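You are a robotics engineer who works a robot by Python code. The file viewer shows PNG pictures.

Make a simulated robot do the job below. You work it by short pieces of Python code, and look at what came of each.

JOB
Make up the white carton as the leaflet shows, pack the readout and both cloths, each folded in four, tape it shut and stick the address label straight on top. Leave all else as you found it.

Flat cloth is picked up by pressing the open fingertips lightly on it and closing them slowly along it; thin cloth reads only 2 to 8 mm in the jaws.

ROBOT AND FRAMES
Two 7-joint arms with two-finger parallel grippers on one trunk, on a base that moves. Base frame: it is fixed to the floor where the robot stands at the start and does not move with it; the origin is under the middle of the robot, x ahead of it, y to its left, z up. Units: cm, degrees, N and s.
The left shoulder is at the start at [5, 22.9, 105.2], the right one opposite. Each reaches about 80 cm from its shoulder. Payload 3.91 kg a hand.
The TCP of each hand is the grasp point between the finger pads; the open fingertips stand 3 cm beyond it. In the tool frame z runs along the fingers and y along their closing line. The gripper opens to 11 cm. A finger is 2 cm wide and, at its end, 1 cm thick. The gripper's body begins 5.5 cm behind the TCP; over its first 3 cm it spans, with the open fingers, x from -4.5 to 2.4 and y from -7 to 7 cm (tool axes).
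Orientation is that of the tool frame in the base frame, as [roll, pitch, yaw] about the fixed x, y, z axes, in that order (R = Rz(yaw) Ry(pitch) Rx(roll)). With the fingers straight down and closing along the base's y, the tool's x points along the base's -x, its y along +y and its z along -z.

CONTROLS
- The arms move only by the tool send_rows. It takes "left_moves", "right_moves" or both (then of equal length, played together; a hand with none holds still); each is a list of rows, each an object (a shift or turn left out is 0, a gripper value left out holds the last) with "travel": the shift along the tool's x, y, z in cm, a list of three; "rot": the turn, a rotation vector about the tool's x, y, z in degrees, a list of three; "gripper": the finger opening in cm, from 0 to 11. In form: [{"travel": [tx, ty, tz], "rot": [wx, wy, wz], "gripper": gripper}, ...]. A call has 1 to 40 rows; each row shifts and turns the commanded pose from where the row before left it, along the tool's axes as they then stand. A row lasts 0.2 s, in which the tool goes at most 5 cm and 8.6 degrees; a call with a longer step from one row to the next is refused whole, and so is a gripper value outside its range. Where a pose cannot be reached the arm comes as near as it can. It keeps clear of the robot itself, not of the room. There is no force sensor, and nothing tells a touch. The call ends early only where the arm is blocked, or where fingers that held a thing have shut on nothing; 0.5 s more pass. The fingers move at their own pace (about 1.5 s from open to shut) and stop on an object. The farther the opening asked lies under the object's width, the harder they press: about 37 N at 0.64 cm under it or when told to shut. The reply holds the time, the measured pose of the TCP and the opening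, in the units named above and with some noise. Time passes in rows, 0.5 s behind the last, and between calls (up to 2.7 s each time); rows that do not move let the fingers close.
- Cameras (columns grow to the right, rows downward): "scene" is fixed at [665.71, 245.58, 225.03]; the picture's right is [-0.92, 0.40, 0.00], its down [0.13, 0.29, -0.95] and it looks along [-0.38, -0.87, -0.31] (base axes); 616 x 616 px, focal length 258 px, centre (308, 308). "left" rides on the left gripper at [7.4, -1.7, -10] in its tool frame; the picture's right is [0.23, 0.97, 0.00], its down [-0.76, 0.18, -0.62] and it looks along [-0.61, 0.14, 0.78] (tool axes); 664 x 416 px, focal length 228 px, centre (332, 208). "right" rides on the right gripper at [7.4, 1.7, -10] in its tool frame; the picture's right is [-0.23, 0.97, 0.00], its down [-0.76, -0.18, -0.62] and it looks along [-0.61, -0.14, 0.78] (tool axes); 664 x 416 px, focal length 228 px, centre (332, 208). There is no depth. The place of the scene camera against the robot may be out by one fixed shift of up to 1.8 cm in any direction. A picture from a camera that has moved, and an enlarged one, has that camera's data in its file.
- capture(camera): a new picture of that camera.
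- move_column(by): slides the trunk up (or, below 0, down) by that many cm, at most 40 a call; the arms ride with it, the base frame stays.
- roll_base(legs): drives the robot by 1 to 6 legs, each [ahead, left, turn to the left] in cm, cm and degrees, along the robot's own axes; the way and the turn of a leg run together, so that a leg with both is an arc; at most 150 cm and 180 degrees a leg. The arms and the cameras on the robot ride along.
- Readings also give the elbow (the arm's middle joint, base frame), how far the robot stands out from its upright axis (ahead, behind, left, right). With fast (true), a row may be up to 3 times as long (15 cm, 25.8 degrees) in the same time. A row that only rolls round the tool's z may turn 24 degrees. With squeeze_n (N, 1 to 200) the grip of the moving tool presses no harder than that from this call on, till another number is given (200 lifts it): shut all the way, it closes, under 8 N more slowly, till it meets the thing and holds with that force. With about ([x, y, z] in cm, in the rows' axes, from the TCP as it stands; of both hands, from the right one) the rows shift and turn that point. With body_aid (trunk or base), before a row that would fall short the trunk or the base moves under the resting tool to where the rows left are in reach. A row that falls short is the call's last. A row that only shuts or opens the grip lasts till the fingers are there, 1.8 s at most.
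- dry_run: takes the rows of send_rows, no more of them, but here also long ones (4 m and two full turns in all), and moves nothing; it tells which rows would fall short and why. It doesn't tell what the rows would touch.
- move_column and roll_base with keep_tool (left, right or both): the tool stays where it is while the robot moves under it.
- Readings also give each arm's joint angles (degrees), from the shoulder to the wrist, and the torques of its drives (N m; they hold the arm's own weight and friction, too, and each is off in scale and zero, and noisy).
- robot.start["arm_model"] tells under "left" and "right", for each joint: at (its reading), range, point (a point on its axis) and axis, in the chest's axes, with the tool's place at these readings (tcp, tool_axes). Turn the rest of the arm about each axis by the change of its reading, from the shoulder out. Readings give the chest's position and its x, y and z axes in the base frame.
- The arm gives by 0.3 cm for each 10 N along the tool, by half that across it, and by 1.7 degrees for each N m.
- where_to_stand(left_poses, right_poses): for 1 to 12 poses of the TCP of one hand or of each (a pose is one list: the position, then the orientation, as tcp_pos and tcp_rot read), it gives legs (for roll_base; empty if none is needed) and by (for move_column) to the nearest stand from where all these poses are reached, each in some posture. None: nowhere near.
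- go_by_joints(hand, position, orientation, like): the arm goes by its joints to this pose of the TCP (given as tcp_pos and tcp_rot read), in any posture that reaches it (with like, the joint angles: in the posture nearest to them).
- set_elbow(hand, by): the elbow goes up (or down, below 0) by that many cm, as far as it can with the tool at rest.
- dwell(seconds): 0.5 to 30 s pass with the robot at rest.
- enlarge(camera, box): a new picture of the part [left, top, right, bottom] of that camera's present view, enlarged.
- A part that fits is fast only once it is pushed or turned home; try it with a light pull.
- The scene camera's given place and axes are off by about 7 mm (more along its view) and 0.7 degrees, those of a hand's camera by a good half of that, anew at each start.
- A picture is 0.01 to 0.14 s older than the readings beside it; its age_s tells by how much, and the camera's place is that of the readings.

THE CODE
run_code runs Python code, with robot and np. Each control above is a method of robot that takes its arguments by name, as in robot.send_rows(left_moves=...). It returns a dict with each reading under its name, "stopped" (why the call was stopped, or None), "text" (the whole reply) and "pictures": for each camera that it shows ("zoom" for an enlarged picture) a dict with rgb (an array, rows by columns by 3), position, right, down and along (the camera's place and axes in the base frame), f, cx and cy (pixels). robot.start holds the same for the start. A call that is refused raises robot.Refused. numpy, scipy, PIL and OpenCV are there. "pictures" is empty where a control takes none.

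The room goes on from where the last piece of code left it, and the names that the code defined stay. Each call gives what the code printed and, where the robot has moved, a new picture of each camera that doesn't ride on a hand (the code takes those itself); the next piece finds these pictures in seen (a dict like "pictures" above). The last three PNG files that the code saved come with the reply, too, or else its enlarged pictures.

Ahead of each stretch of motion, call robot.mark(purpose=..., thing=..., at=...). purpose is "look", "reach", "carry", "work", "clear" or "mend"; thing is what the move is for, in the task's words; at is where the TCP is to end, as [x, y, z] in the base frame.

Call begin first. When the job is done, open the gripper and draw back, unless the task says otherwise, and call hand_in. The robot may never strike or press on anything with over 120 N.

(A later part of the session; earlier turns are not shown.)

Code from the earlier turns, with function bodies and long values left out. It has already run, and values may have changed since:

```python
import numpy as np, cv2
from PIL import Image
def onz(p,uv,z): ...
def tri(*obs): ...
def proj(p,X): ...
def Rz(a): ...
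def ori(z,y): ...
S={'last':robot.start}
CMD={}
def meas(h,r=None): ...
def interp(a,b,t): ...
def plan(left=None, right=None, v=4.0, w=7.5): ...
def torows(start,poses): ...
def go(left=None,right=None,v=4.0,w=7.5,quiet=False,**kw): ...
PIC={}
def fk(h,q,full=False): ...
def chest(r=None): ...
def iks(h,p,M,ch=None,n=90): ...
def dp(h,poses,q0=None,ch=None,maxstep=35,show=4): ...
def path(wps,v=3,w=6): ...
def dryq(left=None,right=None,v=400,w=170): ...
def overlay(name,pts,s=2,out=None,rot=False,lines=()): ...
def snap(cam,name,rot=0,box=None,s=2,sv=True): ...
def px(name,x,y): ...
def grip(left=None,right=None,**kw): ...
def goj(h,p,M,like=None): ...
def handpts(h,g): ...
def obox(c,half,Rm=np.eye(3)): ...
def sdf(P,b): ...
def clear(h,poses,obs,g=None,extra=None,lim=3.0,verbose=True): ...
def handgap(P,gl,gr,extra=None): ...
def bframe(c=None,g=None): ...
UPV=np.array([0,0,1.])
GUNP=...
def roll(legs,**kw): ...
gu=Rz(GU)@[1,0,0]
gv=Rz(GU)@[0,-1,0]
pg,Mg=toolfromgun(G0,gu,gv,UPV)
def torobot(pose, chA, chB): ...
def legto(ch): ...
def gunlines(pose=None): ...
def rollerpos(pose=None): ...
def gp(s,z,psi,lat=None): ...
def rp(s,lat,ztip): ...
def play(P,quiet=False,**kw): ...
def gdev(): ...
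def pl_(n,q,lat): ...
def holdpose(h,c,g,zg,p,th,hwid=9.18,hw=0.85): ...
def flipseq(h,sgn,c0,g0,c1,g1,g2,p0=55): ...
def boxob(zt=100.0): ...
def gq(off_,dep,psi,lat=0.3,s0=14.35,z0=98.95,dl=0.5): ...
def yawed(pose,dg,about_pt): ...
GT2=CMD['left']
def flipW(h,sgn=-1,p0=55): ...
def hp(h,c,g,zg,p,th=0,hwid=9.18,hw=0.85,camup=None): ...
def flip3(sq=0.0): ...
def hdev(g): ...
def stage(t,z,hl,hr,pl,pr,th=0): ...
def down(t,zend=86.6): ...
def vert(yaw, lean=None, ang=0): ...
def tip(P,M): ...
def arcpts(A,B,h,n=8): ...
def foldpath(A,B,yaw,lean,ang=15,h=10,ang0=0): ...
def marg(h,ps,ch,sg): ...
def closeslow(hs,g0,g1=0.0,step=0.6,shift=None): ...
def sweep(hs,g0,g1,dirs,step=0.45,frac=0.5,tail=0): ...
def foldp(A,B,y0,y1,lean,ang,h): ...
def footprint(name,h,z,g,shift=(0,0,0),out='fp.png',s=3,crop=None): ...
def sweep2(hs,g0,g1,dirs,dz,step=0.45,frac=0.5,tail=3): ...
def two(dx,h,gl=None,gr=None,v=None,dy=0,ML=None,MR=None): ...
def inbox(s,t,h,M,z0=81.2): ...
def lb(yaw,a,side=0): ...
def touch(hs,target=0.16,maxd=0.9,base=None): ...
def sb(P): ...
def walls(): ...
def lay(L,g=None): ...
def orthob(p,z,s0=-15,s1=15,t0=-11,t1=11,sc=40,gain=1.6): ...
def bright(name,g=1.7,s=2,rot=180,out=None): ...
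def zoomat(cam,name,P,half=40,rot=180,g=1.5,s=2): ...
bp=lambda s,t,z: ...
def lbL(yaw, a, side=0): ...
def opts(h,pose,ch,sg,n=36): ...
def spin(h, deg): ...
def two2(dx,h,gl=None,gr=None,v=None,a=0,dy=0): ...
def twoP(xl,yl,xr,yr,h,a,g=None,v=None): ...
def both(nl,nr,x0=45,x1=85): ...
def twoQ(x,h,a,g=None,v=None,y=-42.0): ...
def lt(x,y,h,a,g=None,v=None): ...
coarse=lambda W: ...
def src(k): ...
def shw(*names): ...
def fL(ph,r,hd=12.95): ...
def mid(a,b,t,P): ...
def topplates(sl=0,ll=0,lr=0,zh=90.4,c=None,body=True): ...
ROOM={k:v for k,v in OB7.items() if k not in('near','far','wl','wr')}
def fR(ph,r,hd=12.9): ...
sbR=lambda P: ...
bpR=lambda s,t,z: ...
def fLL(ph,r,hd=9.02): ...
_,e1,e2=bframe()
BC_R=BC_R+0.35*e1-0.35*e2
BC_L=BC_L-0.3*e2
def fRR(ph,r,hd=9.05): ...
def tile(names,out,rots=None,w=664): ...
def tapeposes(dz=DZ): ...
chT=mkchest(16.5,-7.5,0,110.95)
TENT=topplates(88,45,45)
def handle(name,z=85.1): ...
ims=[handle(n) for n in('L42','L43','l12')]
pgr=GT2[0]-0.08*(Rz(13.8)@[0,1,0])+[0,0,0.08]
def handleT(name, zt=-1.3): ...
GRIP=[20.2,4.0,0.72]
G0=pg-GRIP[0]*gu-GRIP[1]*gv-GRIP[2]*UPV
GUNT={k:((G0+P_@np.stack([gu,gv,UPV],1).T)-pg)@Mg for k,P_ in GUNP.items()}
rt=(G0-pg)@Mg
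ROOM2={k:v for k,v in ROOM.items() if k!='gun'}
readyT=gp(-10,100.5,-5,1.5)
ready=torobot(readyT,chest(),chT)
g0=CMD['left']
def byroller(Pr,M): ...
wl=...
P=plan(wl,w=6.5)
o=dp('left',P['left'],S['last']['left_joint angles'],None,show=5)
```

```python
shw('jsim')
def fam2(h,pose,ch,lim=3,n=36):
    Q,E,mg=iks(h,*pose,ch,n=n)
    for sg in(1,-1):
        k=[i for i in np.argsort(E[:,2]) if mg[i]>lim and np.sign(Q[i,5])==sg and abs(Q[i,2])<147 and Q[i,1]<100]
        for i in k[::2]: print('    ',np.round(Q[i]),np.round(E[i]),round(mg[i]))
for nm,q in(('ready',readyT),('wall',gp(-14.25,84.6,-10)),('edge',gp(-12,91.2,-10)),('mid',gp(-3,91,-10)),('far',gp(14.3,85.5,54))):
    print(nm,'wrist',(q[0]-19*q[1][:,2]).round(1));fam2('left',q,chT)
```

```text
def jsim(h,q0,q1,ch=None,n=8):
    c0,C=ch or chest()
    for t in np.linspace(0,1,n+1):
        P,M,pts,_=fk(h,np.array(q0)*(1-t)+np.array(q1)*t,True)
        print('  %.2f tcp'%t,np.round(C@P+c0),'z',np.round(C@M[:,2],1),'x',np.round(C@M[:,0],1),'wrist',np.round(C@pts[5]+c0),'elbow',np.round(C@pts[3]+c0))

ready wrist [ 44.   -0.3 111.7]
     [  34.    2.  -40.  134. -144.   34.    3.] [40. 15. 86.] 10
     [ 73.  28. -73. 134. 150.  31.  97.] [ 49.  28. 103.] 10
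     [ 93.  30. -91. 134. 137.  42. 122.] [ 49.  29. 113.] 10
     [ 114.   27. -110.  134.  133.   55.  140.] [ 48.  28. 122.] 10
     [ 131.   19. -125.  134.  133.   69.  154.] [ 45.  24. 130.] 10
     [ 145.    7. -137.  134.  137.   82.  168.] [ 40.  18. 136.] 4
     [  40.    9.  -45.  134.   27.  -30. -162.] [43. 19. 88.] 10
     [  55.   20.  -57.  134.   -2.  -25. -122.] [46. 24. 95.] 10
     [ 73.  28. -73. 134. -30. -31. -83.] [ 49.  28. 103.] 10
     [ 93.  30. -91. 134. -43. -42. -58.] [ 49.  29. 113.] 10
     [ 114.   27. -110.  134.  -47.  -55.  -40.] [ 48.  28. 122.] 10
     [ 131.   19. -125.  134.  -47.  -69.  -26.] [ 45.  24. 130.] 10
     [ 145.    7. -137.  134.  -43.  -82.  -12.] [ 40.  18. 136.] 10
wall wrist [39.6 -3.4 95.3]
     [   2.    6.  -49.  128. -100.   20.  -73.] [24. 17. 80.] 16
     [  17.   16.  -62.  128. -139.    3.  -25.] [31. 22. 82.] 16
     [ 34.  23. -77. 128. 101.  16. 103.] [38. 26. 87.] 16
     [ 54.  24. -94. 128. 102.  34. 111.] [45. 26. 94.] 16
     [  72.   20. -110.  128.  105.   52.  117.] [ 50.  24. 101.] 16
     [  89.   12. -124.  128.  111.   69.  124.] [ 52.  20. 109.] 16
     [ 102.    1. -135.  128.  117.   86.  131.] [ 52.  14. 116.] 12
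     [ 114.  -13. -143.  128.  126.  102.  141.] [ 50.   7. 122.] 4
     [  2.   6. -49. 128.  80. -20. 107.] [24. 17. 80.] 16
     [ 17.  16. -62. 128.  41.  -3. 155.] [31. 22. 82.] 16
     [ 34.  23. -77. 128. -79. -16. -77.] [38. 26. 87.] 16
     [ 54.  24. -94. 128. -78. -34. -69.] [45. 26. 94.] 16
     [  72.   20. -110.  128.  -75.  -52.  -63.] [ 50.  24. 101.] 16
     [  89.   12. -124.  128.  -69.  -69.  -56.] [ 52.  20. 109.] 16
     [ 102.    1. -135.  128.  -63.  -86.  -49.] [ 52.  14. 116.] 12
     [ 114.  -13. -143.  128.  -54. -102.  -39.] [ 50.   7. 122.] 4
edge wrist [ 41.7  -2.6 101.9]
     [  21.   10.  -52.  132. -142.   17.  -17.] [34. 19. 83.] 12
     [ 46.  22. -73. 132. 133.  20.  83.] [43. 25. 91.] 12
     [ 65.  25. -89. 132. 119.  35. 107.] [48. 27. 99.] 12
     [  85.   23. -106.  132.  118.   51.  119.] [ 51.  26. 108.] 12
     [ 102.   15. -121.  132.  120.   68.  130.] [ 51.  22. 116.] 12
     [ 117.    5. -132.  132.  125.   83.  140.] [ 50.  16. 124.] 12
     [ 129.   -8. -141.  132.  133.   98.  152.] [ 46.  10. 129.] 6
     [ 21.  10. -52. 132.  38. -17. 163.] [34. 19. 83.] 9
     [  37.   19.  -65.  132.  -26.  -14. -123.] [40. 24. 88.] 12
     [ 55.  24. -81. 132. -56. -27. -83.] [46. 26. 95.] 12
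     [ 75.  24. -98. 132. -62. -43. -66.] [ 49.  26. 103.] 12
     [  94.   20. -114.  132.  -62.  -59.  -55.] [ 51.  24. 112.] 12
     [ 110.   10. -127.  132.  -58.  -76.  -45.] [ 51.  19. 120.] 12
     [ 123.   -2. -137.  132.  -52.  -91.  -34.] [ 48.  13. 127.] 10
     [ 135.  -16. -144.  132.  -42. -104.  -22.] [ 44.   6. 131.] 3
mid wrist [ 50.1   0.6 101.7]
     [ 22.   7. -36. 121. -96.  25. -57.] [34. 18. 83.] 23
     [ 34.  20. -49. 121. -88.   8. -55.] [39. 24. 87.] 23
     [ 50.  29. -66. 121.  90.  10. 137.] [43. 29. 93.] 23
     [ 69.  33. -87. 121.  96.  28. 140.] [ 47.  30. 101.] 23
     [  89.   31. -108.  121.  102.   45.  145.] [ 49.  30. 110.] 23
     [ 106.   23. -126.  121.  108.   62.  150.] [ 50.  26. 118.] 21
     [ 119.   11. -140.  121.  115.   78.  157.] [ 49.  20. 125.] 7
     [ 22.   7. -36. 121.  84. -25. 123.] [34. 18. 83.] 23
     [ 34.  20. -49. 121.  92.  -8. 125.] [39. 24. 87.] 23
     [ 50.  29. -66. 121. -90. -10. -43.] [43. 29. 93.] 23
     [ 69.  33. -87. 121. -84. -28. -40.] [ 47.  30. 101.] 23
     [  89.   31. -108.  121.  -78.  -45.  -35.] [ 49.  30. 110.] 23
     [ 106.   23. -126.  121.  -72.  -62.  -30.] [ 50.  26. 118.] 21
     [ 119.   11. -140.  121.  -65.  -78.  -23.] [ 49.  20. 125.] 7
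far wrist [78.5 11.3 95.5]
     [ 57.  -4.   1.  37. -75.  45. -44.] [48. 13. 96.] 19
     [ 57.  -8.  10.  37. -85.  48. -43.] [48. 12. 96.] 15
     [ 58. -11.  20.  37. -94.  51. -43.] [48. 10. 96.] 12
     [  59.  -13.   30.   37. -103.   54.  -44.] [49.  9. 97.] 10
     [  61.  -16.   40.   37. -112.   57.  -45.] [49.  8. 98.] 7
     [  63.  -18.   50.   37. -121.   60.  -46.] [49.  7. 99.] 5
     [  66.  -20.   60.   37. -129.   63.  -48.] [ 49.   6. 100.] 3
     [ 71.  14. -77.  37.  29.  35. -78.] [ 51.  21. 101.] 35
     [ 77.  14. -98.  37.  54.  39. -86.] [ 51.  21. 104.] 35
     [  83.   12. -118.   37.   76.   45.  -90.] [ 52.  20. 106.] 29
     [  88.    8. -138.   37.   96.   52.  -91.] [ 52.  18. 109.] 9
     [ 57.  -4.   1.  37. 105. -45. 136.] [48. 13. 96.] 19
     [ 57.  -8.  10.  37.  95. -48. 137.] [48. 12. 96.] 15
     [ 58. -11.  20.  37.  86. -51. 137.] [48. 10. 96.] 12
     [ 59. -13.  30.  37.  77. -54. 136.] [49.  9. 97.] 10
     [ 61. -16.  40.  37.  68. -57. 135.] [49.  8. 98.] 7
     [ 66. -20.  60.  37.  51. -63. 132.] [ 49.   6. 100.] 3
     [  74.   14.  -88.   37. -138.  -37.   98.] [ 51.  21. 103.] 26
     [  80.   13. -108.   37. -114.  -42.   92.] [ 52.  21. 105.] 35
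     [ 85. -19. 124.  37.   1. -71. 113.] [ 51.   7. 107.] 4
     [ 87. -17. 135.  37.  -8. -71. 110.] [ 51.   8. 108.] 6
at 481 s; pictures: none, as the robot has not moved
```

```python
def fkw(h,q,ch=None):
    c0,C=ch or chest();P_,M_,pts,_=fk(h,np.array(q,float),True);return C@P_+c0,C@M_,C@pts[3]+c0
def near(h,pose,like,ch=None):
    Q,E,mg=iks(h,*pose,ch,n=180);j=np.argmin(np.abs(Q-np.array(like)).max(1)+0.1*np.abs(Q-np.array(like)).sum(1));return Q[j],E[j],mg[j]
def jpath(h,q0,q1,n=20,ch=None): return [fkw(h,np.array(q0)*(1-t)+np.array(q1)*t,ch) for t in np.linspace(0,1,n+1)]
qn=S['last']['left_joint angles'];print(fkw('left',qn)[0],meas('left')[0])
for lift in([-3,1,12],[-5,3,17]):
  L1=(g0[0]+np.array(lift),g0[1]);q1=near('left',L1,[95,28,-100,65,-100,65,50])[0];print('L1',q1.round())
  for rd in((-3,100,0,10),(-6,101,-3,7),(-10,101,-5,3)):
    readyT=gp(*rd);ready=torobot(readyT,chest(),chT)
    q2,E2,m2=near('left',ready,[90,35,-92,130,-50,-38,-45]);print(' ready',rd,q2.round(),E2.round(),round(m2))
    J=jpath('left',q1,q2);pp=[x[:2] for x in J]
    clear('left',pp,dict(ROOM2,**TENT),extra=GUNT,lim=6);handgap({'left':pp,'right':[CMD['right']]*len(pp)},2.2,7.8,GUNT)
    print('   roller',[sb(rollerpos(x)).round().tolist() for x in pp[::4]])
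```

```text
[94.55  9.92 83.6 ] [94.55  9.96 83.59]
L1 [  96.   28. -100.   55. -100.   68.   44.]
 ready (-3, 100, 0, 10) [ 81.  54. -79. 134. -68. -23. -26.] [ 47.  32. 108.] 10
left clearance {('roll', 'body'): (-0.1, 7), ('roll', 'sF'): (-0.1, 7), ('roll', 'lL'): (-0.1, 7), ('plate', 'body'): (-1.5, 9), ('plate', 'sF'): (-0.1, 7), ('plate', 'lL'): (0.9, 6), ('blade', 'body'): (-1.9, 10), ('blade', 'lL'): (-0.0, 17), ('body', 'lL'): (3.6, 8), ('roller', 'body'): (-2.9, 12), ('roll', 'lR'): (-0.0, 9), ('blade', 'sF'): (-0.1, 13), ('body', 'lR'): (5.2, 7), ('roller', 'sF'): (-0.1, 14), ('roller', 'lL'): (-0.1, 17), ('roller', 'table'): (5.4, 9), ('finger', 'lR'): (5.2, 9), ('handle', 'lL'): (5.4, 9), ('handle', 'lR'): (2.6, 10), ('plate', 'lR'): (1.4, 17), ('roller', 'lR'): (1.3, 19), ('blade', 'lR'): (1.7, 18)} of 21
hand to hand (0.1, 12)
   roller [[14.0, 19.0, 95.0], [14.0, 18.0, 91.0], [12.0, 13.0, 89.0], [10.0, 8.0, 90.0], [5.0, 3.0, 94.0], [-0.0, 1.0, 100.0]]
 ready (-6, 101, -3, 7) [ 89.  46. -86. 137. -52. -31. -44.] [ 50.  29. 111.] 7
left clearance {('roll', 'body'): (0.7, 6), ('roll', 'sF'): (0.6, 6), ('roll', 'lL'): (-0.1, 8), ('plate', 'body'): (-1.1, 7), ('plate', 'lL'): (0.7, 6), ('plate', 'sF'): (0.0, 8), ('blade', 'body'): (-1.4, 8), ('blade', 'lL'): (0.1, 11), ('body', 'lL'): (4.3, 7), ('roller', 'body'): (-2.8, 10), ('roll', 'lR'): (-0.1, 13), ('blade', 'sF'): (-0.1, 8), ('body', 'lR'): (4.7, 6), ('roller', 'sF'): (-0.1, 13), ('roller', 'lL'): (-0.1, 11), ('finger', 'lR'): (5.7, 7), ('handle', 'lR'): (3.2, 8), ('plate', 'lR'): (0.0, 13), ('blade', 'lR'): (0.1, 16), ('roller', 'lR'): (-0.1, 17)} of 21
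hand to hand (0.1, 9)
   roller [[14.0, 19.0, 95.0], [14.0, 17.0, 92.0], [12.0, 11.0, 90.0], [8.0, 3.0, 91.0], [2.0, -1.0, 96.0], [-3.0, -2.0, 101.0]]
 ready (-10, 101, -5, 3) [ 97.  33. -94. 137. -43. -43. -54.] [ 54.  23. 114.] 7
left clearance {('roll', 'body'): (1.3, 5), ('roll', 'sF'): (1.2, 5), ('roll', 'lL'): (-0.1, 6), ('plate', 'body'): (-0.4, 6), ('plate', 'sF'): (-0.0, 8), ('plate', 'lL'): (0.4, 5), ('blade', 'body'): (-0.7, 7), ('blade', 'lL'): (-0.0, 6), ('roller', 'body'): (-2.3, 8), ('roller', 'lL'): (0.3, 7), ('roll', 'lR'): (-0.1, 10), ('blade', 'sF'): (-0.0, 10), ('body', 'lL'): (5.5, 5), ('body', 'lR'): (4.4, 5), ('roller', 'sF'): (-0.1, 12), ('handle', 'lR'): (4.5, 7), ('plate', 'lR'): (-0.1, 12), ('handle', 'leaflet'): (4.8, 7), ('roller', 'lR'): (-0.1, 14), ('blade', 'lR'): (-0.0, 13), ('roll', 'sN'): (5.8, 11), ('blade', 'sN'): (5.0, 14), ('plate', 'sN'): (5.6, 14), ('roller', 'sN'): (4.5, 15), ('body', 'chest'): (4.3, 20)} of 21
hand to hand (0.0, 10)
   roller [[14.0, 19.0, 95.0], [14.0, 15.0, 92.0], [11.0, 6.0, 91.0], [5.0, -2.0, 93.0], [-2.0, -7.0, 97.0], [-7.0, -6.0, 101.0]]
L1 [ 102.   33. -100.   62.  -98.   72.   44.]
 ready (-3, 100, 0, 10) [ 81.  54. -79. 134. -68. -23. -26.] [ 47.  32. 108.] 10
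left clearance {('roll', 'lL'): (-0.1, 9), ('roll', 'body'): (2.7, 8), ('roll', 'sF'): (2.6, 8), ('plate', 'body'): (0.7, 9), ('plate', 'sF'): (0.4, 10), ('plate', 'lL'): (-0.0, 9), ('roll', 'lR'): (2.7, 8), ('blade', 'body'): (0.2, 10), ('blade', 'lL'): (-0.0, 12), ('roller', 'body'): (-1.4, 12), ('roller', 'lL'): (-0.1, 18), ('blade', 'sF'): (0.1, 11), ('roller', 'sF'): (-0.1, 13), ('handle', 'lL'): (5.1, 9), ('handle', 'lR'): (4.4, 10), ('plate', 'lR'): (2.0, 17), ('roller', 'lR'): (1.5, 19), ('blade', 'lR'): (2.1, 18)} of 21
hand to hand (0.1, 13)
   roller [[13.0, 22.0, 100.0], [13.0, 20.0, 95.0], [12.0, 15.0, 92.0], [9.0, 9.0, 91.0], [5.0, 4.0, 95.0], [-0.0, 1.0, 100.0]]
 ready (-6, 101, -3, 7) [ 89.  46. -86. 137. -52. -31. -44.] [ 50.  29. 111.] 7
left clearance {('roll', 'lL'): (-0.1, 8), ('roll', 'body'): (3.7, 7), ('roll', 'sF'): (3.5, 7), ('plate', 'body'): (1.6, 8), ('plate', 'sF'): (1.3, 8), ('plate', 'lL'): (0.0, 8), ('roll', 'lR'): (0.8, 13), ('roller', 'body'): (-0.7, 10), ('roller', 'sF'): (-0.1, 12), ('roller', 'lL'): (-0.1, 14), ('blade', 'body'): (1.1, 9), ('blade', 'sF'): (0.8, 9), ('blade', 'lL'): (-0.1, 12), ('handle', 'lL'): (5.9, 7), ('handle', 'lR'): (4.0, 8), ('plate', 'lR'): (-0.1, 15), ('roller', 'lR'): (-0.1, 16), ('blade', 'lR'): (0.4, 16)} of 21
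hand to hand (0.1, 9)
   roller [[13.0, 22.0, 100.0], [13.0, 19.0, 96.0], [12.0, 13.0, 93.0], [8.0, 5.0, 93.0], [2.0, -1.0, 96.0], [-3.0, -2.0, 101.0]]
 ready (-10, 101, -5, 3) [ 97.  33. -94. 137. -43. -43. -54.] [ 54.  23. 114.] 7
left clearance {('roll', 'lL'): (-0.1, 6), ('roll', 'body'): (4.4, 6), ('roll', 'sF'): (4.2, 7), ('plate', 'body'): (2.3, 8), ('plate', 'sF'): (2.0, 8), ('plate', 'lL'): (-0.1, 7), ('roll', 'lR'): (-0.0, 10), ('roller', 'body'): (0.1, 9), ('roller', 'sF'): (-0.1, 9), ('roller', 'lL'): (0.3, 9), ('blade', 'body'): (1.9, 8), ('blade', 'sF'): (1.6, 9), ('blade', 'lL'): (0.3, 8), ('handle', 'lR'): (4.7, 7), ('plate', 'lR'): (-0.1, 9), ('roller', 'lR'): (-0.1, 14), ('blade', 'lR'): (-0.1, 13), ('blade', 'sN'): (5.5, 14), ('roller', 'sN'): (4.9, 15), ('body', 'chest'): (4.3, 20)} of 21
hand to hand (0.1, 8)
   roller [[13.0, 22.0, 100.0], [13.0, 17.0, 96.0], [11.0, 8.0, 93.0], [5.0, -1.0, 94.0], [-2.0, -6.0, 98.0], [-7.0, -6.0, 101.0]]
at 481 s; pictures: none, as the robot has not moved
```

```python
from scipy.spatial import cKDTree
ALLP=np.vstack(list(handpts('left',2.2).values())+list(GUNT.values()))[::3]
RP=CMD['right'][0]+np.vstack(list(handpts('right',7.8).values()))@CMD['right'][1].T;RT=cKDTree(RP)
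OBX=dict(ROOM2,**TENT)
def minclear(pp):
    W_=np.vstack([p+ALLP@M.T for p,M in pp]);return min(min(sdf(W_,b).min() for b in OBX.values()),RT.query(W_)[0].min())
res=[]
for lift in([-3,2,12],[-6,5,15],[-8,9,16]):
  L1=(g0[0]+np.array(lift),g0[1]);q1=near('left',L1,[100,35,-100,65,-100,68,50])[0]
  for s_ in(0,6):
   for z_ in(100,106):
    for lat in(16,22,28):
     for psi in(10,30):
      readyT=gp(s_,z_,psi,lat);ready=torobot(readyT,chest(),chT)
      Q,E,mg=iks('left',*ready,n=36)
      for q2,E2,m2 in zip(Q,E,mg):
        if not(-45<q2[5]<-12 and m2>10 and 100<E2[2]<120 and abs(q2[4]+90)<60 and abs(q2[6])<100 and q2[1]<90): continue
        pp=[x[:2] for x in jpath('left',q1,q2,8)]
        rr=np.array([rollerpos(x) for x in pp]);res.append((round(minclear(pp),1),lift,(s_,z_,psi,lat),q2.round().tolist(),E2.round().tolist(),round(np.linalg.norm(np.diff(rr,axis=0),axis=1).sum()),round(rr[:,2].min())))
print(len(res))
for r in sorted(res,key=lambda r:-r[0])[:30]: print(r)
```

```text
162
(np.float64(11.5), [-8, 9, 16], (0, 106, 30, 28), [116.0, 85.0, -103.0, 120.0, -134.0, -23.0, 91.0], [31.0, 39.0, 112.0], 26, 97)
(np.float64(11.5), [-8, 9, 16], (6, 106, 10, 28), [113.0, 83.0, -101.0, 116.0, -138.0, -34.0, 77.0], [33.0, 38.0, 113.0], 26, 96)
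(np.float64(11.5), [-8, 9, 16], (6, 106, 30, 28), [109.0, 78.0, -99.0, 107.0, -140.0, -29.0, 97.0], [35.0, 38.0, 113.0], 27, 96)
(np.float64(11.5), [-8, 9, 16], (6, 106, 30, 28), [139.0, 74.0, -134.0, 107.0, -125.0, -35.0, 86.0], [35.0, 37.0, 117.0], 25, 98)
(np.float64(10.7), [-8, 9, 16], (0, 106, 10, 22), [130.0, 78.0, -118.0, 130.0, -105.0, -26.0, 44.0], [34.0, 38.0, 116.0], 26, 97)
(np.float64(10.7), [-8, 9, 16], (6, 100, 30, 28), [126.0, 76.0, -129.0, 108.0, -124.0, -39.0, 78.0], [35.0, 38.0, 115.0], 24, 95)
(np.float64(10.4), [-8, 9, 16], (6, 106, 10, 22), [122.0, 73.0, -113.0, 117.0, -118.0, -32.0, 56.0], [37.0, 37.0, 116.0], 27, 97)
(np.float64(10.1), [-8, 9, 16], (0, 106, 30, 22), [124.0, 74.0, -114.0, 121.0, -103.0, -22.0, 61.0], [36.0, 37.0, 116.0], 25, 97)
(np.float64(10.1), [-8, 9, 16], (6, 106, 30, 22), [118.0, 68.0, -111.0, 107.0, -118.0, -27.0, 76.0], [39.0, 36.0, 116.0], 26, 97)
(np.float64(9.7), [-8, 9, 16], (6, 106, 10, 22), [93.0, 73.0, -80.0, 117.0, -132.0, -24.0, 67.0], [38.0, 37.0, 112.0], 28, 95)
(np.float64(9.6), [-8, 9, 16], (6, 100, 30, 28), [89.0, 79.0, -87.0, 108.0, -138.0, -33.0, 87.0], [35.0, 38.0, 111.0], 25, 93)
(np.float64(9.3), [-8, 9, 16], (6, 106, 30, 22), [96.0, 69.0, -84.0, 107.0, -134.0, -21.0, 88.0], [40.0, 36.0, 112.0], 28, 96)
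(np.float64(9.0), [-8, 9, 16], (0, 106, 10, 22), [87.0, 78.0, -71.0, 130.0, -118.0, -18.0, 53.0], [35.0, 38.0, 111.0], 27, 95)
(np.float64(8.6), [-8, 9, 16], (0, 106, 30, 22), [92.0, 75.0, -78.0, 121.0, -117.0, -14.0, 70.0], [37.0, 37.0, 112.0], 27, 96)
(np.float64(8.5), [-6, 5, 15], (0, 106, 10, 22), [130.0, 78.0, -118.0, 130.0, -105.0, -26.0, 44.0], [34.0, 38.0, 116.0], 24, 97)
(np.float64(8.5), [-6, 5, 15], (0, 106, 30, 22), [124.0, 74.0, -114.0, 121.0, -103.0, -22.0, 61.0], [36.0, 37.0, 116.0], 23, 97)
(np.float64(8.5), [-6, 5, 15], (0, 106, 30, 28), [116.0, 85.0, -103.0, 120.0, -134.0, -23.0, 91.0], [31.0, 39.0, 112.0], 25, 96)
(np.float64(8.5), [-6, 5, 15], (6, 100, 30, 28), [89.0, 79.0, -87.0, 108.0, -138.0, -33.0, 87.0], [35.0, 38.0, 111.0], 24, 92)
(np.float64(8.5), [-6, 5, 15], (6, 100, 30, 28), [126.0, 76.0, -129.0, 108.0, -124.0, -39.0, 78.0], [35.0, 38.0, 115.0], 22, 95)
(np.float64(8.5), [-6, 5, 15], (6, 106, 10, 22), [93.0, 73.0, -80.0, 117.0, -132.0, -24.0, 67.0], [38.0, 37.0, 112.0], 25, 95)
(np.float64(8.5), [-6, 5, 15], (6, 106, 10, 22), [122.0, 73.0, -113.0, 117.0, -118.0, -32.0, 56.0], [37.0, 37.0, 116.0], 24, 96)
(np.float64(8.5), [-6, 5, 15], (6, 106, 30, 22), [118.0, 68.0, -111.0, 107.0, -118.0, -27.0, 76.0], [39.0, 36.0, 116.0], 24, 96)
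(np.float64(8.5), [-6, 5, 15], (6, 106, 10, 28), [113.0, 83.0, -101.0, 116.0, -138.0, -34.0, 77.0], [33.0, 38.0, 113.0], 25, 96)
(np.float64(8.5), [-6, 5, 15], (6, 106, 30, 28), [109.0, 78.0, -99.0, 107.0, -140.0, -29.0, 97.0], [35.0, 38.0, 113.0], 26, 96)
(np.float64(8.5), [-6, 5, 15], (6, 106, 30, 28), [139.0, 74.0, -134.0, 107.0, -125.0, -35.0, 86.0], [35.0, 37.0, 117.0], 24, 97)
(np.float64(8.5), [-8, 9, 16], (6, 100, 10, 28), [79.0, 84.0, -76.0, 118.0, -138.0, -38.0, 68.0], [32.0, 39.0, 110.0], 26, 92)
(np.float64(8.3), [-6, 5, 15], (6, 106, 30, 22), [96.0, 69.0, -84.0, 107.0, -134.0, -21.0, 88.0], [40.0, 36.0, 112.0], 26, 95)
(np.float64(8.0), [-8, 9, 16], (0, 100, 30, 28), [66.0, 86.0, -63.0, 122.0, -132.0, -28.0, 80.0], [31.0, 39.0, 110.0], 27, 91)
(np.float64(7.8), [-6, 5, 15], (6, 100, 10, 28), [79.0, 84.0, -76.0, 118.0, -138.0, -38.0, 68.0], [32.0, 39.0, 110.0], 24, 91)
(np.float64(7.3), [-6, 5, 15], (0, 100, 30, 28), [66.0, 86.0, -63.0, 122.0, -132.0, -28.0, 80.0], [31.0, 39.0, 110.0], 25, 91)
at 481 s; pictures: none, as the robot has not moved
```

```python
L1=(g0[0]+np.array([-6,5,15]),g0[1]);q1=near('left',L1,[100,35,-100,65,-100,68,50])[0]
readyT=gp(3,104,18,20);ready=torobot(readyT,chest(),chT)
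q2,E2,m2=near('left',ready,[108,70,-100,117,-112,-26,55]);print(q2.round(),E2.round(),m2)
print('clear',minclear([x[:2] for x in jpath('left',q1,q2,12)]))
APP=[gp(-5,100,2,9),gp(-12,97,-7,2),gp(-16,93,-10),gp(-16,85,-10)]
o=dp('left',path([readyT]+APP+tapeposes()[1:]),q2,chT,show=5)
wl=[(g0[0]+[-1,0.5,5],g0[1],None,2.0),(*L1,None)]
clear('left',plan(wl)['left'][2:],OBX,extra=GUNT,lim=6)
if o:
    robot.mark(purpose='carry',thing='tape gun',at=[float(x) for x in readyT[0]])
    if go(wl):
        qn=S['last']['left_joint angles'];c_=minclear([x[:2] for x in jpath('left',qn,q2,12)]);print('clear',c_)
        snap('left','l14',rot=0,sv=False);handleT('l14')
```

```text
[ 107.   72.  -99.  120. -109.  -25.   50.] [ 38.  37. 114.] 24.043185882765457
clear 6.717667551948482
left way found, least margin 6
   0 [ 63.   8. 124.] [ 107.   72.  -99.  120. -109.  -25.   50.] [ 33.  44. 114.] 24
   5 [ 56.  -2. 122.] [ 122.   56. -121.  133.  -73.  -41.   -0.] [ 38.  40. 120.] 11
   10 [ 49. -13. 118.] [ 121.   29. -123.  138.  -55.  -63.  -30.] [ 46.  29. 124.] 6
   15 [ 43. -20. 112.] [ 108.    8. -120.  136.  -51.  -76.  -55.] [ 51.  18. 119.] 8
   20 [ 44. -20. 106.] [  95.   11. -124.  130.  -65.  -71.  -55.] [ 52.  20. 112.] 14
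   25 [ 53. -17. 110.] [ 104.   22. -123.  124.  -70.  -61.  -36.] [ 50.  26. 117.] 20
   30 [ 64. -12. 111.] [ 106.   26. -127.  109.  -73.  -60.   -1.] [ 49.  28. 118.] 20
   35 [ 77.  -8. 109.] [ 104.   25. -128.   88.  -74.  -53.   34.] [ 50.  27. 117.] 19
   40 [ 88.  -3. 105.] [  95.   17. -127.   57.  -86.  -44.   77.] [ 52.  23. 113.] 20
   45 [ 89.  -3. 101.] [  85.   13. -123.   43.  -97.  -49.   79.] [ 52.  21. 107.] 24
   47 [ 86.  -4. 103.] [  89.   18. -123.   56.  -92.  -52.   62.] [ 52.  23. 109.] 24
left clearance {('finger', 'table'): (4.8, 0), ('roller', 'table'): (4.7, 0), ('roll', 'table'): (4.7, 0), ('blade', 'table'): (4.7, 0), ('plate', 'table'): (4.4, 0), ('handle', 'table'): (5.5, 0)} of 5
left [88.59 14.93 98.46] [180.  -27.5  13.7] open 2.18 | off cmd [ 0.1  -0.02 -0.27] 0.5 | q [107.0, 35.9, -112.7, 66.4, -91.9, 64.0, 45.9] elbow [52.41, 24.69, 117.7]
right [ 77.57 -17.53 102.93] [179.8   0.1  20.7] open 7.77 | off cmd [ 0.1  0.  -0.1] 0.2 | q [97.9, 6.4, -80.9, 57.6, 91.2, -102.8, -148.7] elbow [57.91, -39.3, 115.4]
t 482.7 base [21.87, -14.72, -0.3] chest [22.26, -14.97, 110.82] stopped None
clear 6.047736168846821
l14 [(-0.14, 2.12), (-0.12, 2.15), (-0.11, 2.12)] far end 8.93
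at 483 s; pictures: scene
```

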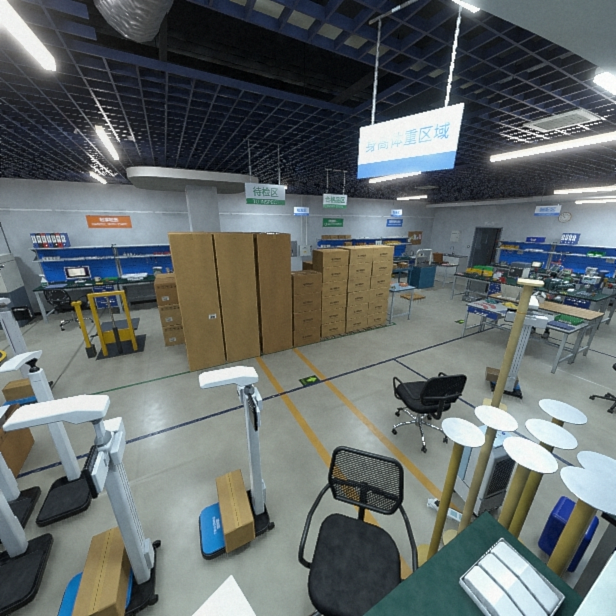

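```python
goj('left',*ready,like=q2)
qn=S['last']['left_joint angles']
if qn[5]<0:
    roll([legto(chT)])
    snap('right','r15',rot=0);snap('left','l15',rot=0,sv=False);handleT('l15')
    snap('scene','s15',0,box=[515,270,575,330],s=1)
```

```text
left [ 68.31   0.98 124.35] [ 36.  -57.9  79.2] open 2.18 | off cmd [0. 0. 0.] 0.0 | q [107.7, 71.7, -99.6, 120.1, -108.4, -24.9, 50.1] elbow [38.29, 36.8, 114.12]
right [ 77.54 -17.53 102.94] [179.8   0.1  20.7] open 7.77 | off cmd [ 0.07  0.   -0.09] 0.2 | q [97.8, 6.5, -80.9, 57.7, 91.2, -102.7, -148.7] elbow [58.0, -39.29, 115.39]
t 485.8 base [21.87, -14.72, -0.3] chest [22.22, -14.96, 110.89] stopped None
left [ 62.68   8.21 124.35] [ 36.1 -57.9  79.1] open 2.18 | off cmd [0. 0. 0.] 0.0 | q [107.7, 71.7, -99.6, 120.1, -108.4, -24.8, 50.1] elbow [32.69, 44.0, 114.11]
right [ 71.85 -10.29 102.96] [179.8   0.1  20.6] open 7.77 | off cmd [0. 0. 0.] 0.0 | q [97.8, 6.5, -80.9, 57.7, 91.1, -102.7, -148.7] elbow [52.3, -32.08, 115.41]
t 487.4 base [16.61, -7.5, 0.3] chest [16.59, -7.62, 110.89] stopped None
l15 [(-0.07, 1.95), (-0.17, 2.2), (-0.03, 2.1)] far end 9.0
at 487 s; pictures: scene, r15.png, s15.png
```

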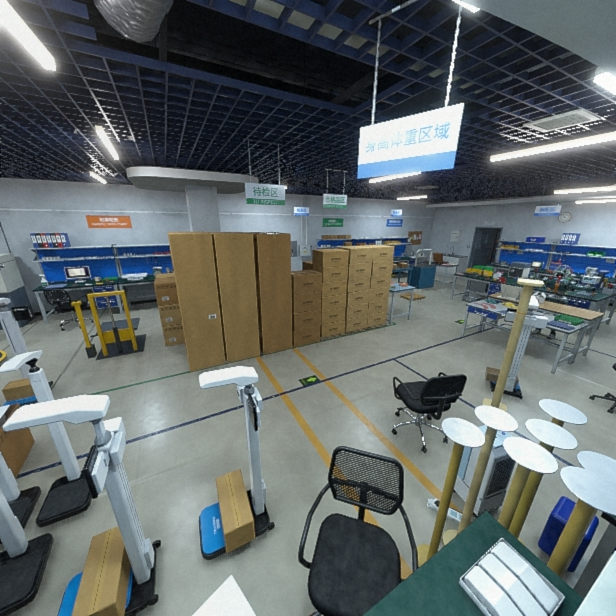

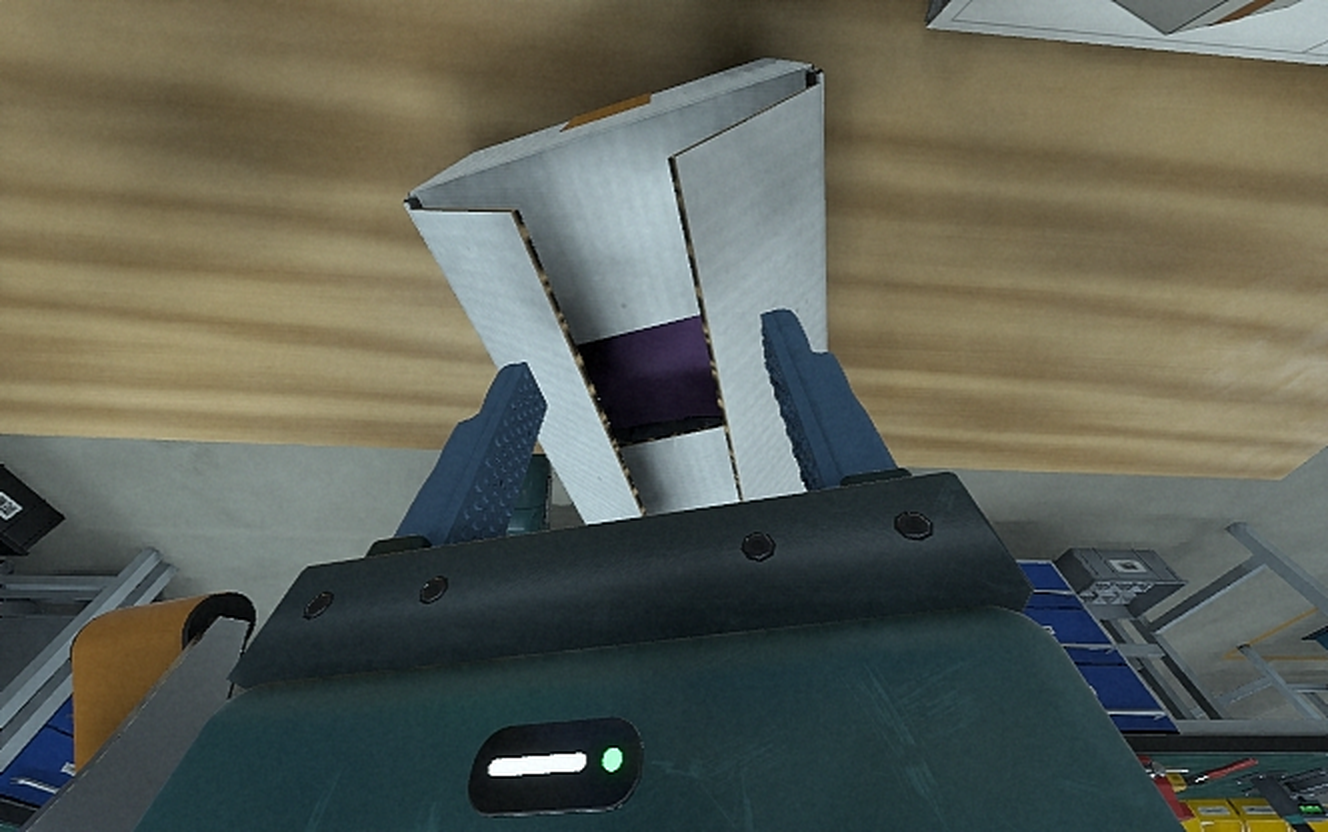

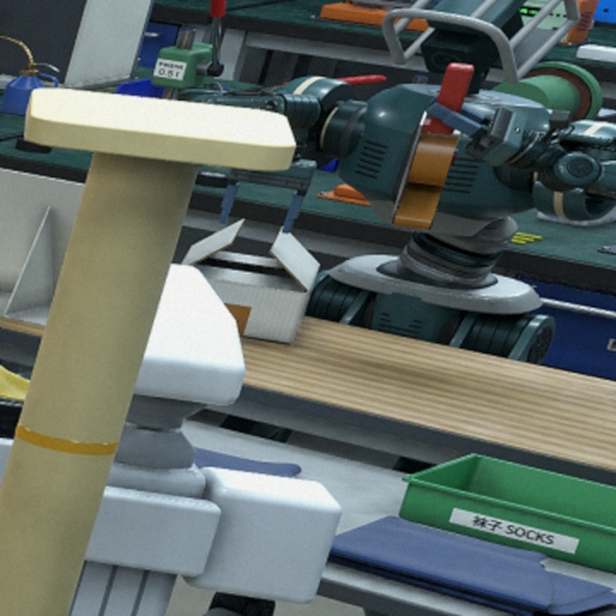

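```python
for z in(90.5,90.8):
    a,b=[onz(*px('r15',*q),z) for q in((405,203),(822,70))];print(z,sbR(a),sbR(b),np.linalg.norm(a-b),np.degrees(np.arctan2(*(a-b)[1::-1]))-90)
print('bottom',[sbR(onz(*px('r15',*q),80.7)) for q in((474,151),(770,58))])
print('hinge lines',[sbR(onz(*px('r15',*q),90.7)) for q in((411,210),(587,523),(822,84),(828,350))])
print('tips',[(sbR(x[0]),x[1]) for x in(tri(px('r15',672,158),px('r12',455,299)),tri(px('r15',515,212),px('r12',338,333)))])
for z in(96.5,97,97.5): print(z,[sbR(onz(*px('r15',*q),z)) for q in((517,212),(644,515),(672,158),(742,500))])
print('far corner',[(sbR(x[0]),x[1]) for x in(tri(px('r15',405,203),px('r12',281,296)),tri(px('r15',770,58),px('r12',628,153)))])
```

```text
90.5 [12.45 10.28 90.5 ] [13.13 -8.66 90.5 ] 18.95858399330993 22.656422179793708
90.8 [12.48 10.11 90.8 ] [13.16 -8.58 90.8 ] 18.708701518833987 22.656422179793665
bottom [array([13.06,  9.92, 80.7 ]), array([13.51, -8.45, 80.7 ])]
hinge lines [array([12.14, 10.07, 90.7 ]), array([-11.41,   9.58,  90.7 ]), array([12.69, -8.6 , 90.7 ]), array([ 0.11, -8.76, 90.7 ])]
tips [(array([12.6 , -2.29, 97.59]), [0.02, 0.02]), (array([12.17,  3.15, 97.14]), [0.03, 0.03])]
96.5 [array([12.01,  3.29, 96.5 ]), array([-4.67,  3.08, 96.5 ]), array([12.41, -2.28, 96.5 ]), array([-4.67, -2.49, 96.5 ])]
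97 [array([12.1 ,  3.12, 97.  ]), array([-4.08,  2.91, 97.  ]), array([12.49, -2.29, 97.  ]), array([-4.08, -2.49, 97.  ])]
97.5 [array([12.19,  2.95, 97.5 ]), array([-3.49,  2.75, 97.5 ]), array([12.57, -2.3 , 97.5 ]), array([-3.49, -2.49, 97.5 ])]
far corner [(array([12.56,  9.97, 91.08]), [0.05, 0.05]), (array([13.62, -8.21, 81.9 ]), [0.06, 0.06])]
at 487 s; pictures: none, as the robot has not moved
```

```python
print('R-L before',sb(BC_R))
dRL=BC_R-BC_L
BC_R=BC_R+0.53*e2-0.1*e1;BG=21.6;_,e1,e2=bframe();BC_L=BC_R-dRL;BC=BC_L.copy();BR=BC_R.copy()
print(BC_R,BC_L)
MS=ori([0,0,-1],np.cross([0,0,-1],e1));ML=Rz(-20)@MS
ZR=90.85
R=[(rp(7,0,ZR+5.0),MS,7.8,2),(rp(7,0,ZR+3.5),MS,5.5,0.8),(rp(7,0,ZR+1.8),MS,4.5,0.9),(rp(7,0,ZR+0.1),MS,None,0.9),(rp(7,0,ZR-0.5),MS,None,0.4)]
l0=CMD['left']
A1,A2,A3=gp(-4,100.5,4,10),gp(-11,97,-6,2.5),gp(-16.3,93,-10)
L=[interp(l0,A1,0.5)+(None,),A1+(None,),interp(A1,A2,0.5)+(None,),A2+(None,),A3+(None,)]
P=plan(L,R);print(len(P['left']));handgap(P,2.2,6,GUNT)
c0,C0=chest();ROOM2['chest']=obox(c0+[5,0,0],[12,16,14],C0)
clear('left',P['left'][:6],dict(ROOM2,**topplates(88,42,42)),extra=GUNT,lim=5);clear('left',P['left'],dict(ROOM2,box=boxob(90.6)),extra=GUNT,lim=5)
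r=robot.dry_run(**{h+'_moves':torows(CMD[h],P[h]) for h in P});print(r['text'])
dryq([A1+(None,),A2+(None,),A3+(None,)]+[q+(None,) for q in tapeposes()[1:]])
zoomat('right','rz',rollerpos(),half=70,rot=0,g=1.5);overlay('rz',[],lines=[l+dRL for l in gunlines()],out='o1')
```

```text
R-L before [0.55 0.12 0.  ]
[ 64.99 -12.19   0.  ] [ 64.52 -12.49   0.  ]
12
hand to hand (5.3, 3)
left clearance {('roller', 'lL'): (2.7, 5), ('blade', 'lL'): (4.4, 5)} of 6
left clearance {('body', 'chest'): (-2.3, 11), ('roller', 'box'): (2.8, 11), ('cam', 'chest'): (1.6, 11), ('roll', 'chest'): (2.7, 11), ('finger', 'chest'): (4.2, 11)} of 12
every row is in reach
DRY: every row is in reach
at 487 s; pictures: scene, rz.png, o1.png
```

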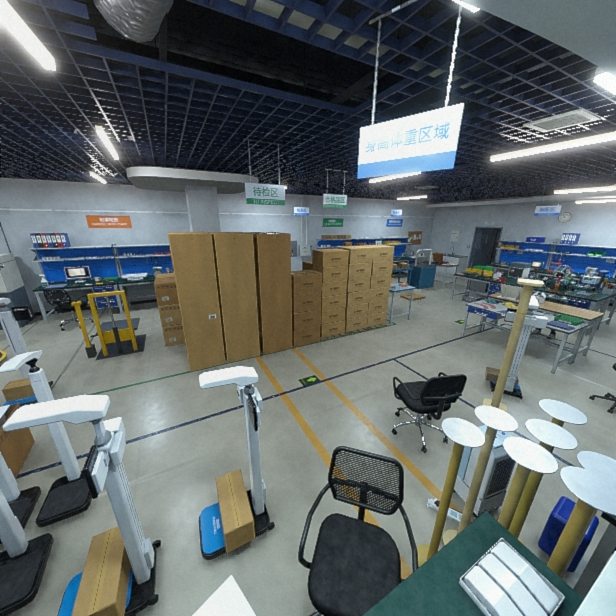

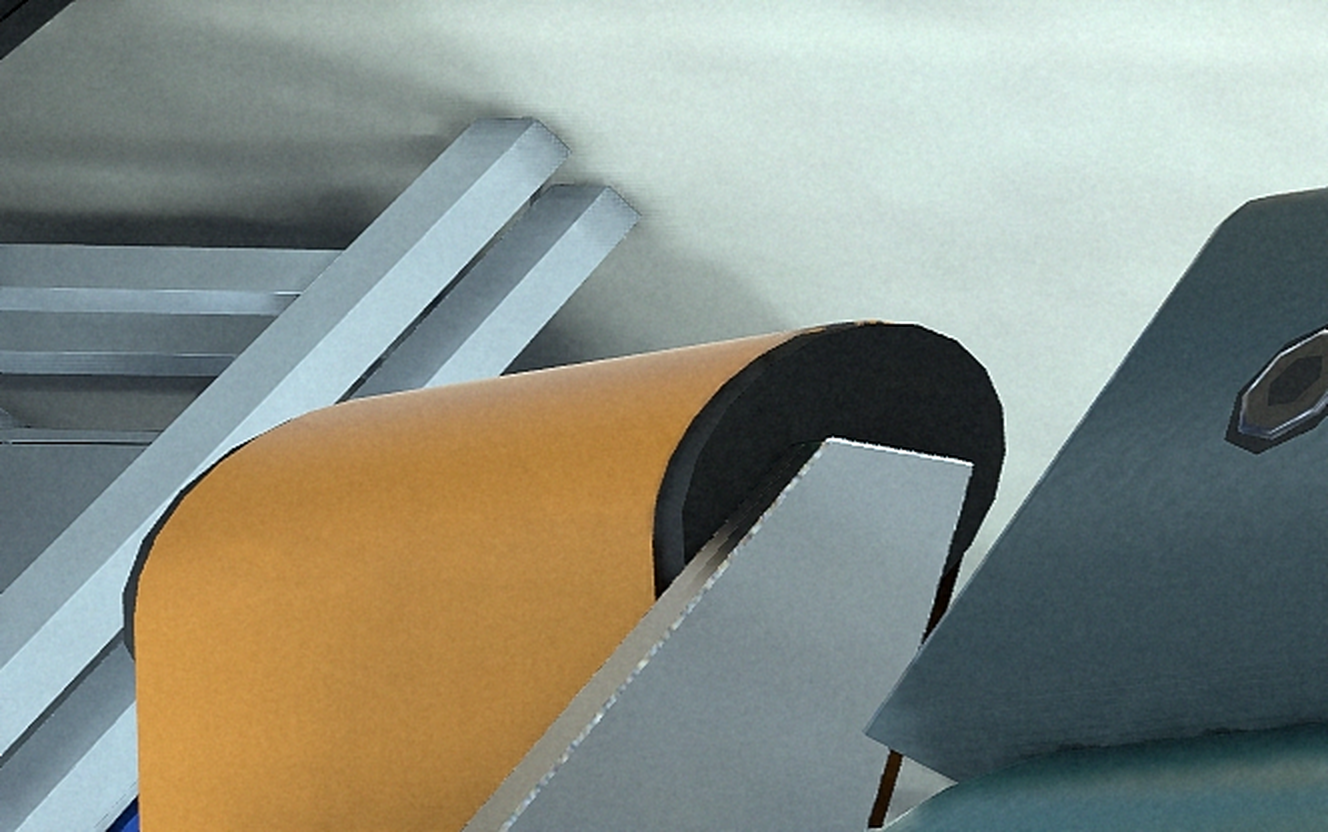

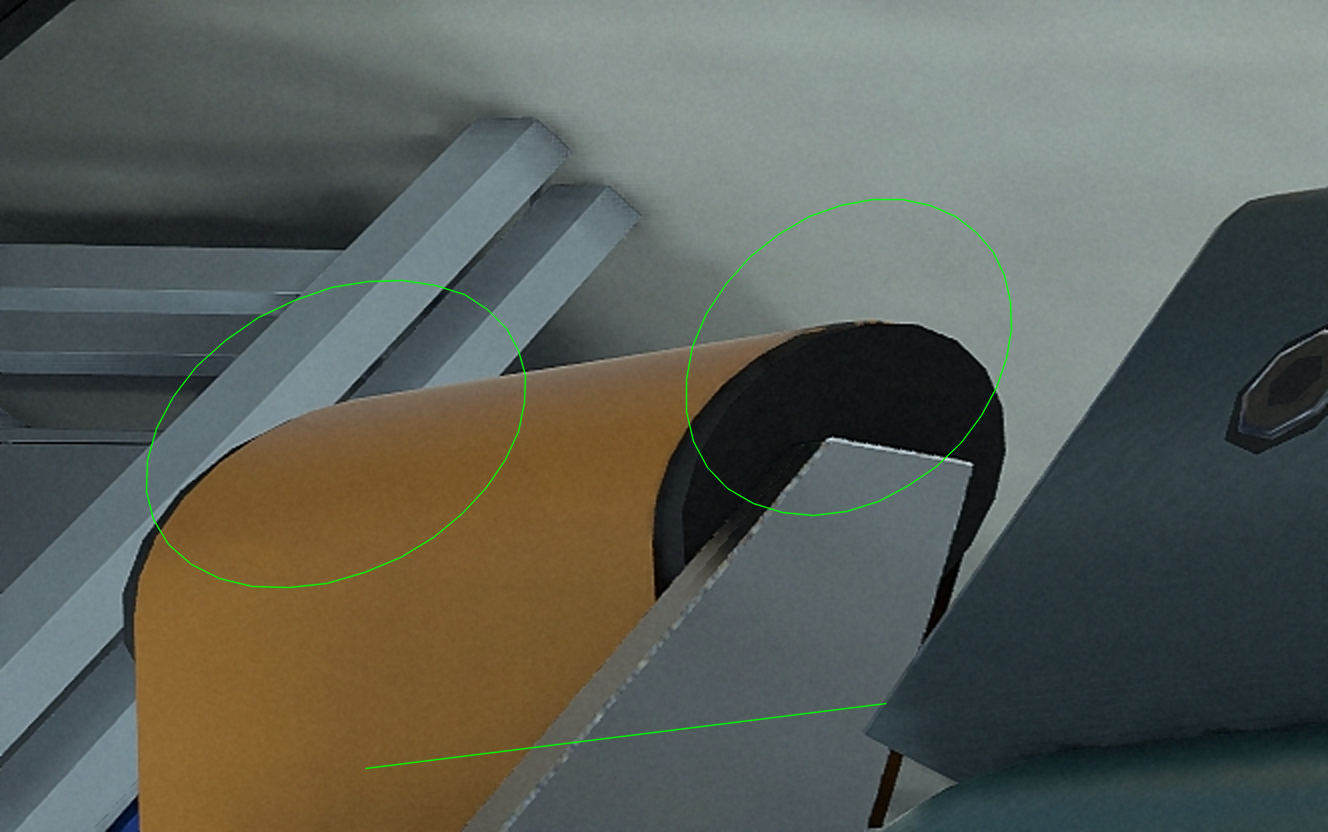

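```python
A1,A2,A3=gp(-4,100.5,6,10),gp(-11,97,-1,2.5),gp(-15.6,92.5,-3)
L=[interp(l0,A1,0.5)+(None,),A1+(None,),interp(A1,A2,0.5)+(None,),A2+(None,),A3+(None,)]
P=plan(L,R);print(len(P['left']));handgap(P,2.2,6,GUNT)
clear('left',P['left'][:6],dict(ROOM2,**topplates(88,42,42)),extra=GUNT,lim=5);clear('left',P['left']+[gp(-15.6,85,-3)],dict(ROOM2,box=boxob(90.6)),extra=GUNT,lim=5)
r=robot.dry_run(**{h+'_moves':torows(CMD[h],P[h]) for h in P});print(r['text'])
if 'every row' in r['text']:
    robot.mark(purpose='work',thing='long top flaps of the carton, with the tape gun to the near end wall',at=[float(x) for x in R[-1][0]])
    play(P);gdev()
    snap('right','r16',rot=0);snap('scene','s16',0,box=[530,285,554,309],s=1.5)
```

```text
11
hand to hand (5.3, 3)
left clearance {('roller', 'lL'): (2.7, 5), ('blade', 'lL'): (4.5, 5)} of 6
left clearance {('body', 'chest'): (-0.2, 11), ('roller', 'box'): (1.2, 11), ('cam', 'chest'): (4.8, 11), ('roll', 'chest'): (4.5, 10), ('body', 'box'): (5.0, 11), ('roller', 'table'): (3.0, 11), ('roll', 'box'): (4.7, 11), ('blade', 'box'): (4.9, 11), ('plate', 'box'): (3.0, 11)} of 12
every row is in reach
left [ 44.97 -19.24 112.38] [ -6.5 -63.1 117.2] open 2.18 | off cmd [-0.01  0.   -0.08] 0.3 | q [93.9, 17.7, -109.2, 136.1, -51.5, -63.4, -58.0] elbow [51.6, 22.88, 111.98]
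right [71.45 -9.61 94.02] [-179.8   -0.6   21.5] open 4.4 | off cmd [-0.04  0.    0.67] 0.6 | q [89.3, 8.2, -83.9, 63.2, 86.6, -94.4, -146.8] elbow [52.51, -32.99, 110.51]
t 490.8 base [16.59, -7.47, 0.3] chest [16.46, -7.67, 110.62] stopped None
roller [-15.63   0.27  92.41] dev [-0.03  0.07 -0.09] rot about e1,e2,z [ 0.25  0.06 -0.19] torq [7.23, 0.65, 7.57, 1.17, -1.78, -0.97, 0.21]
at 491 s; pictures: scene, r16.png, s16.png
```

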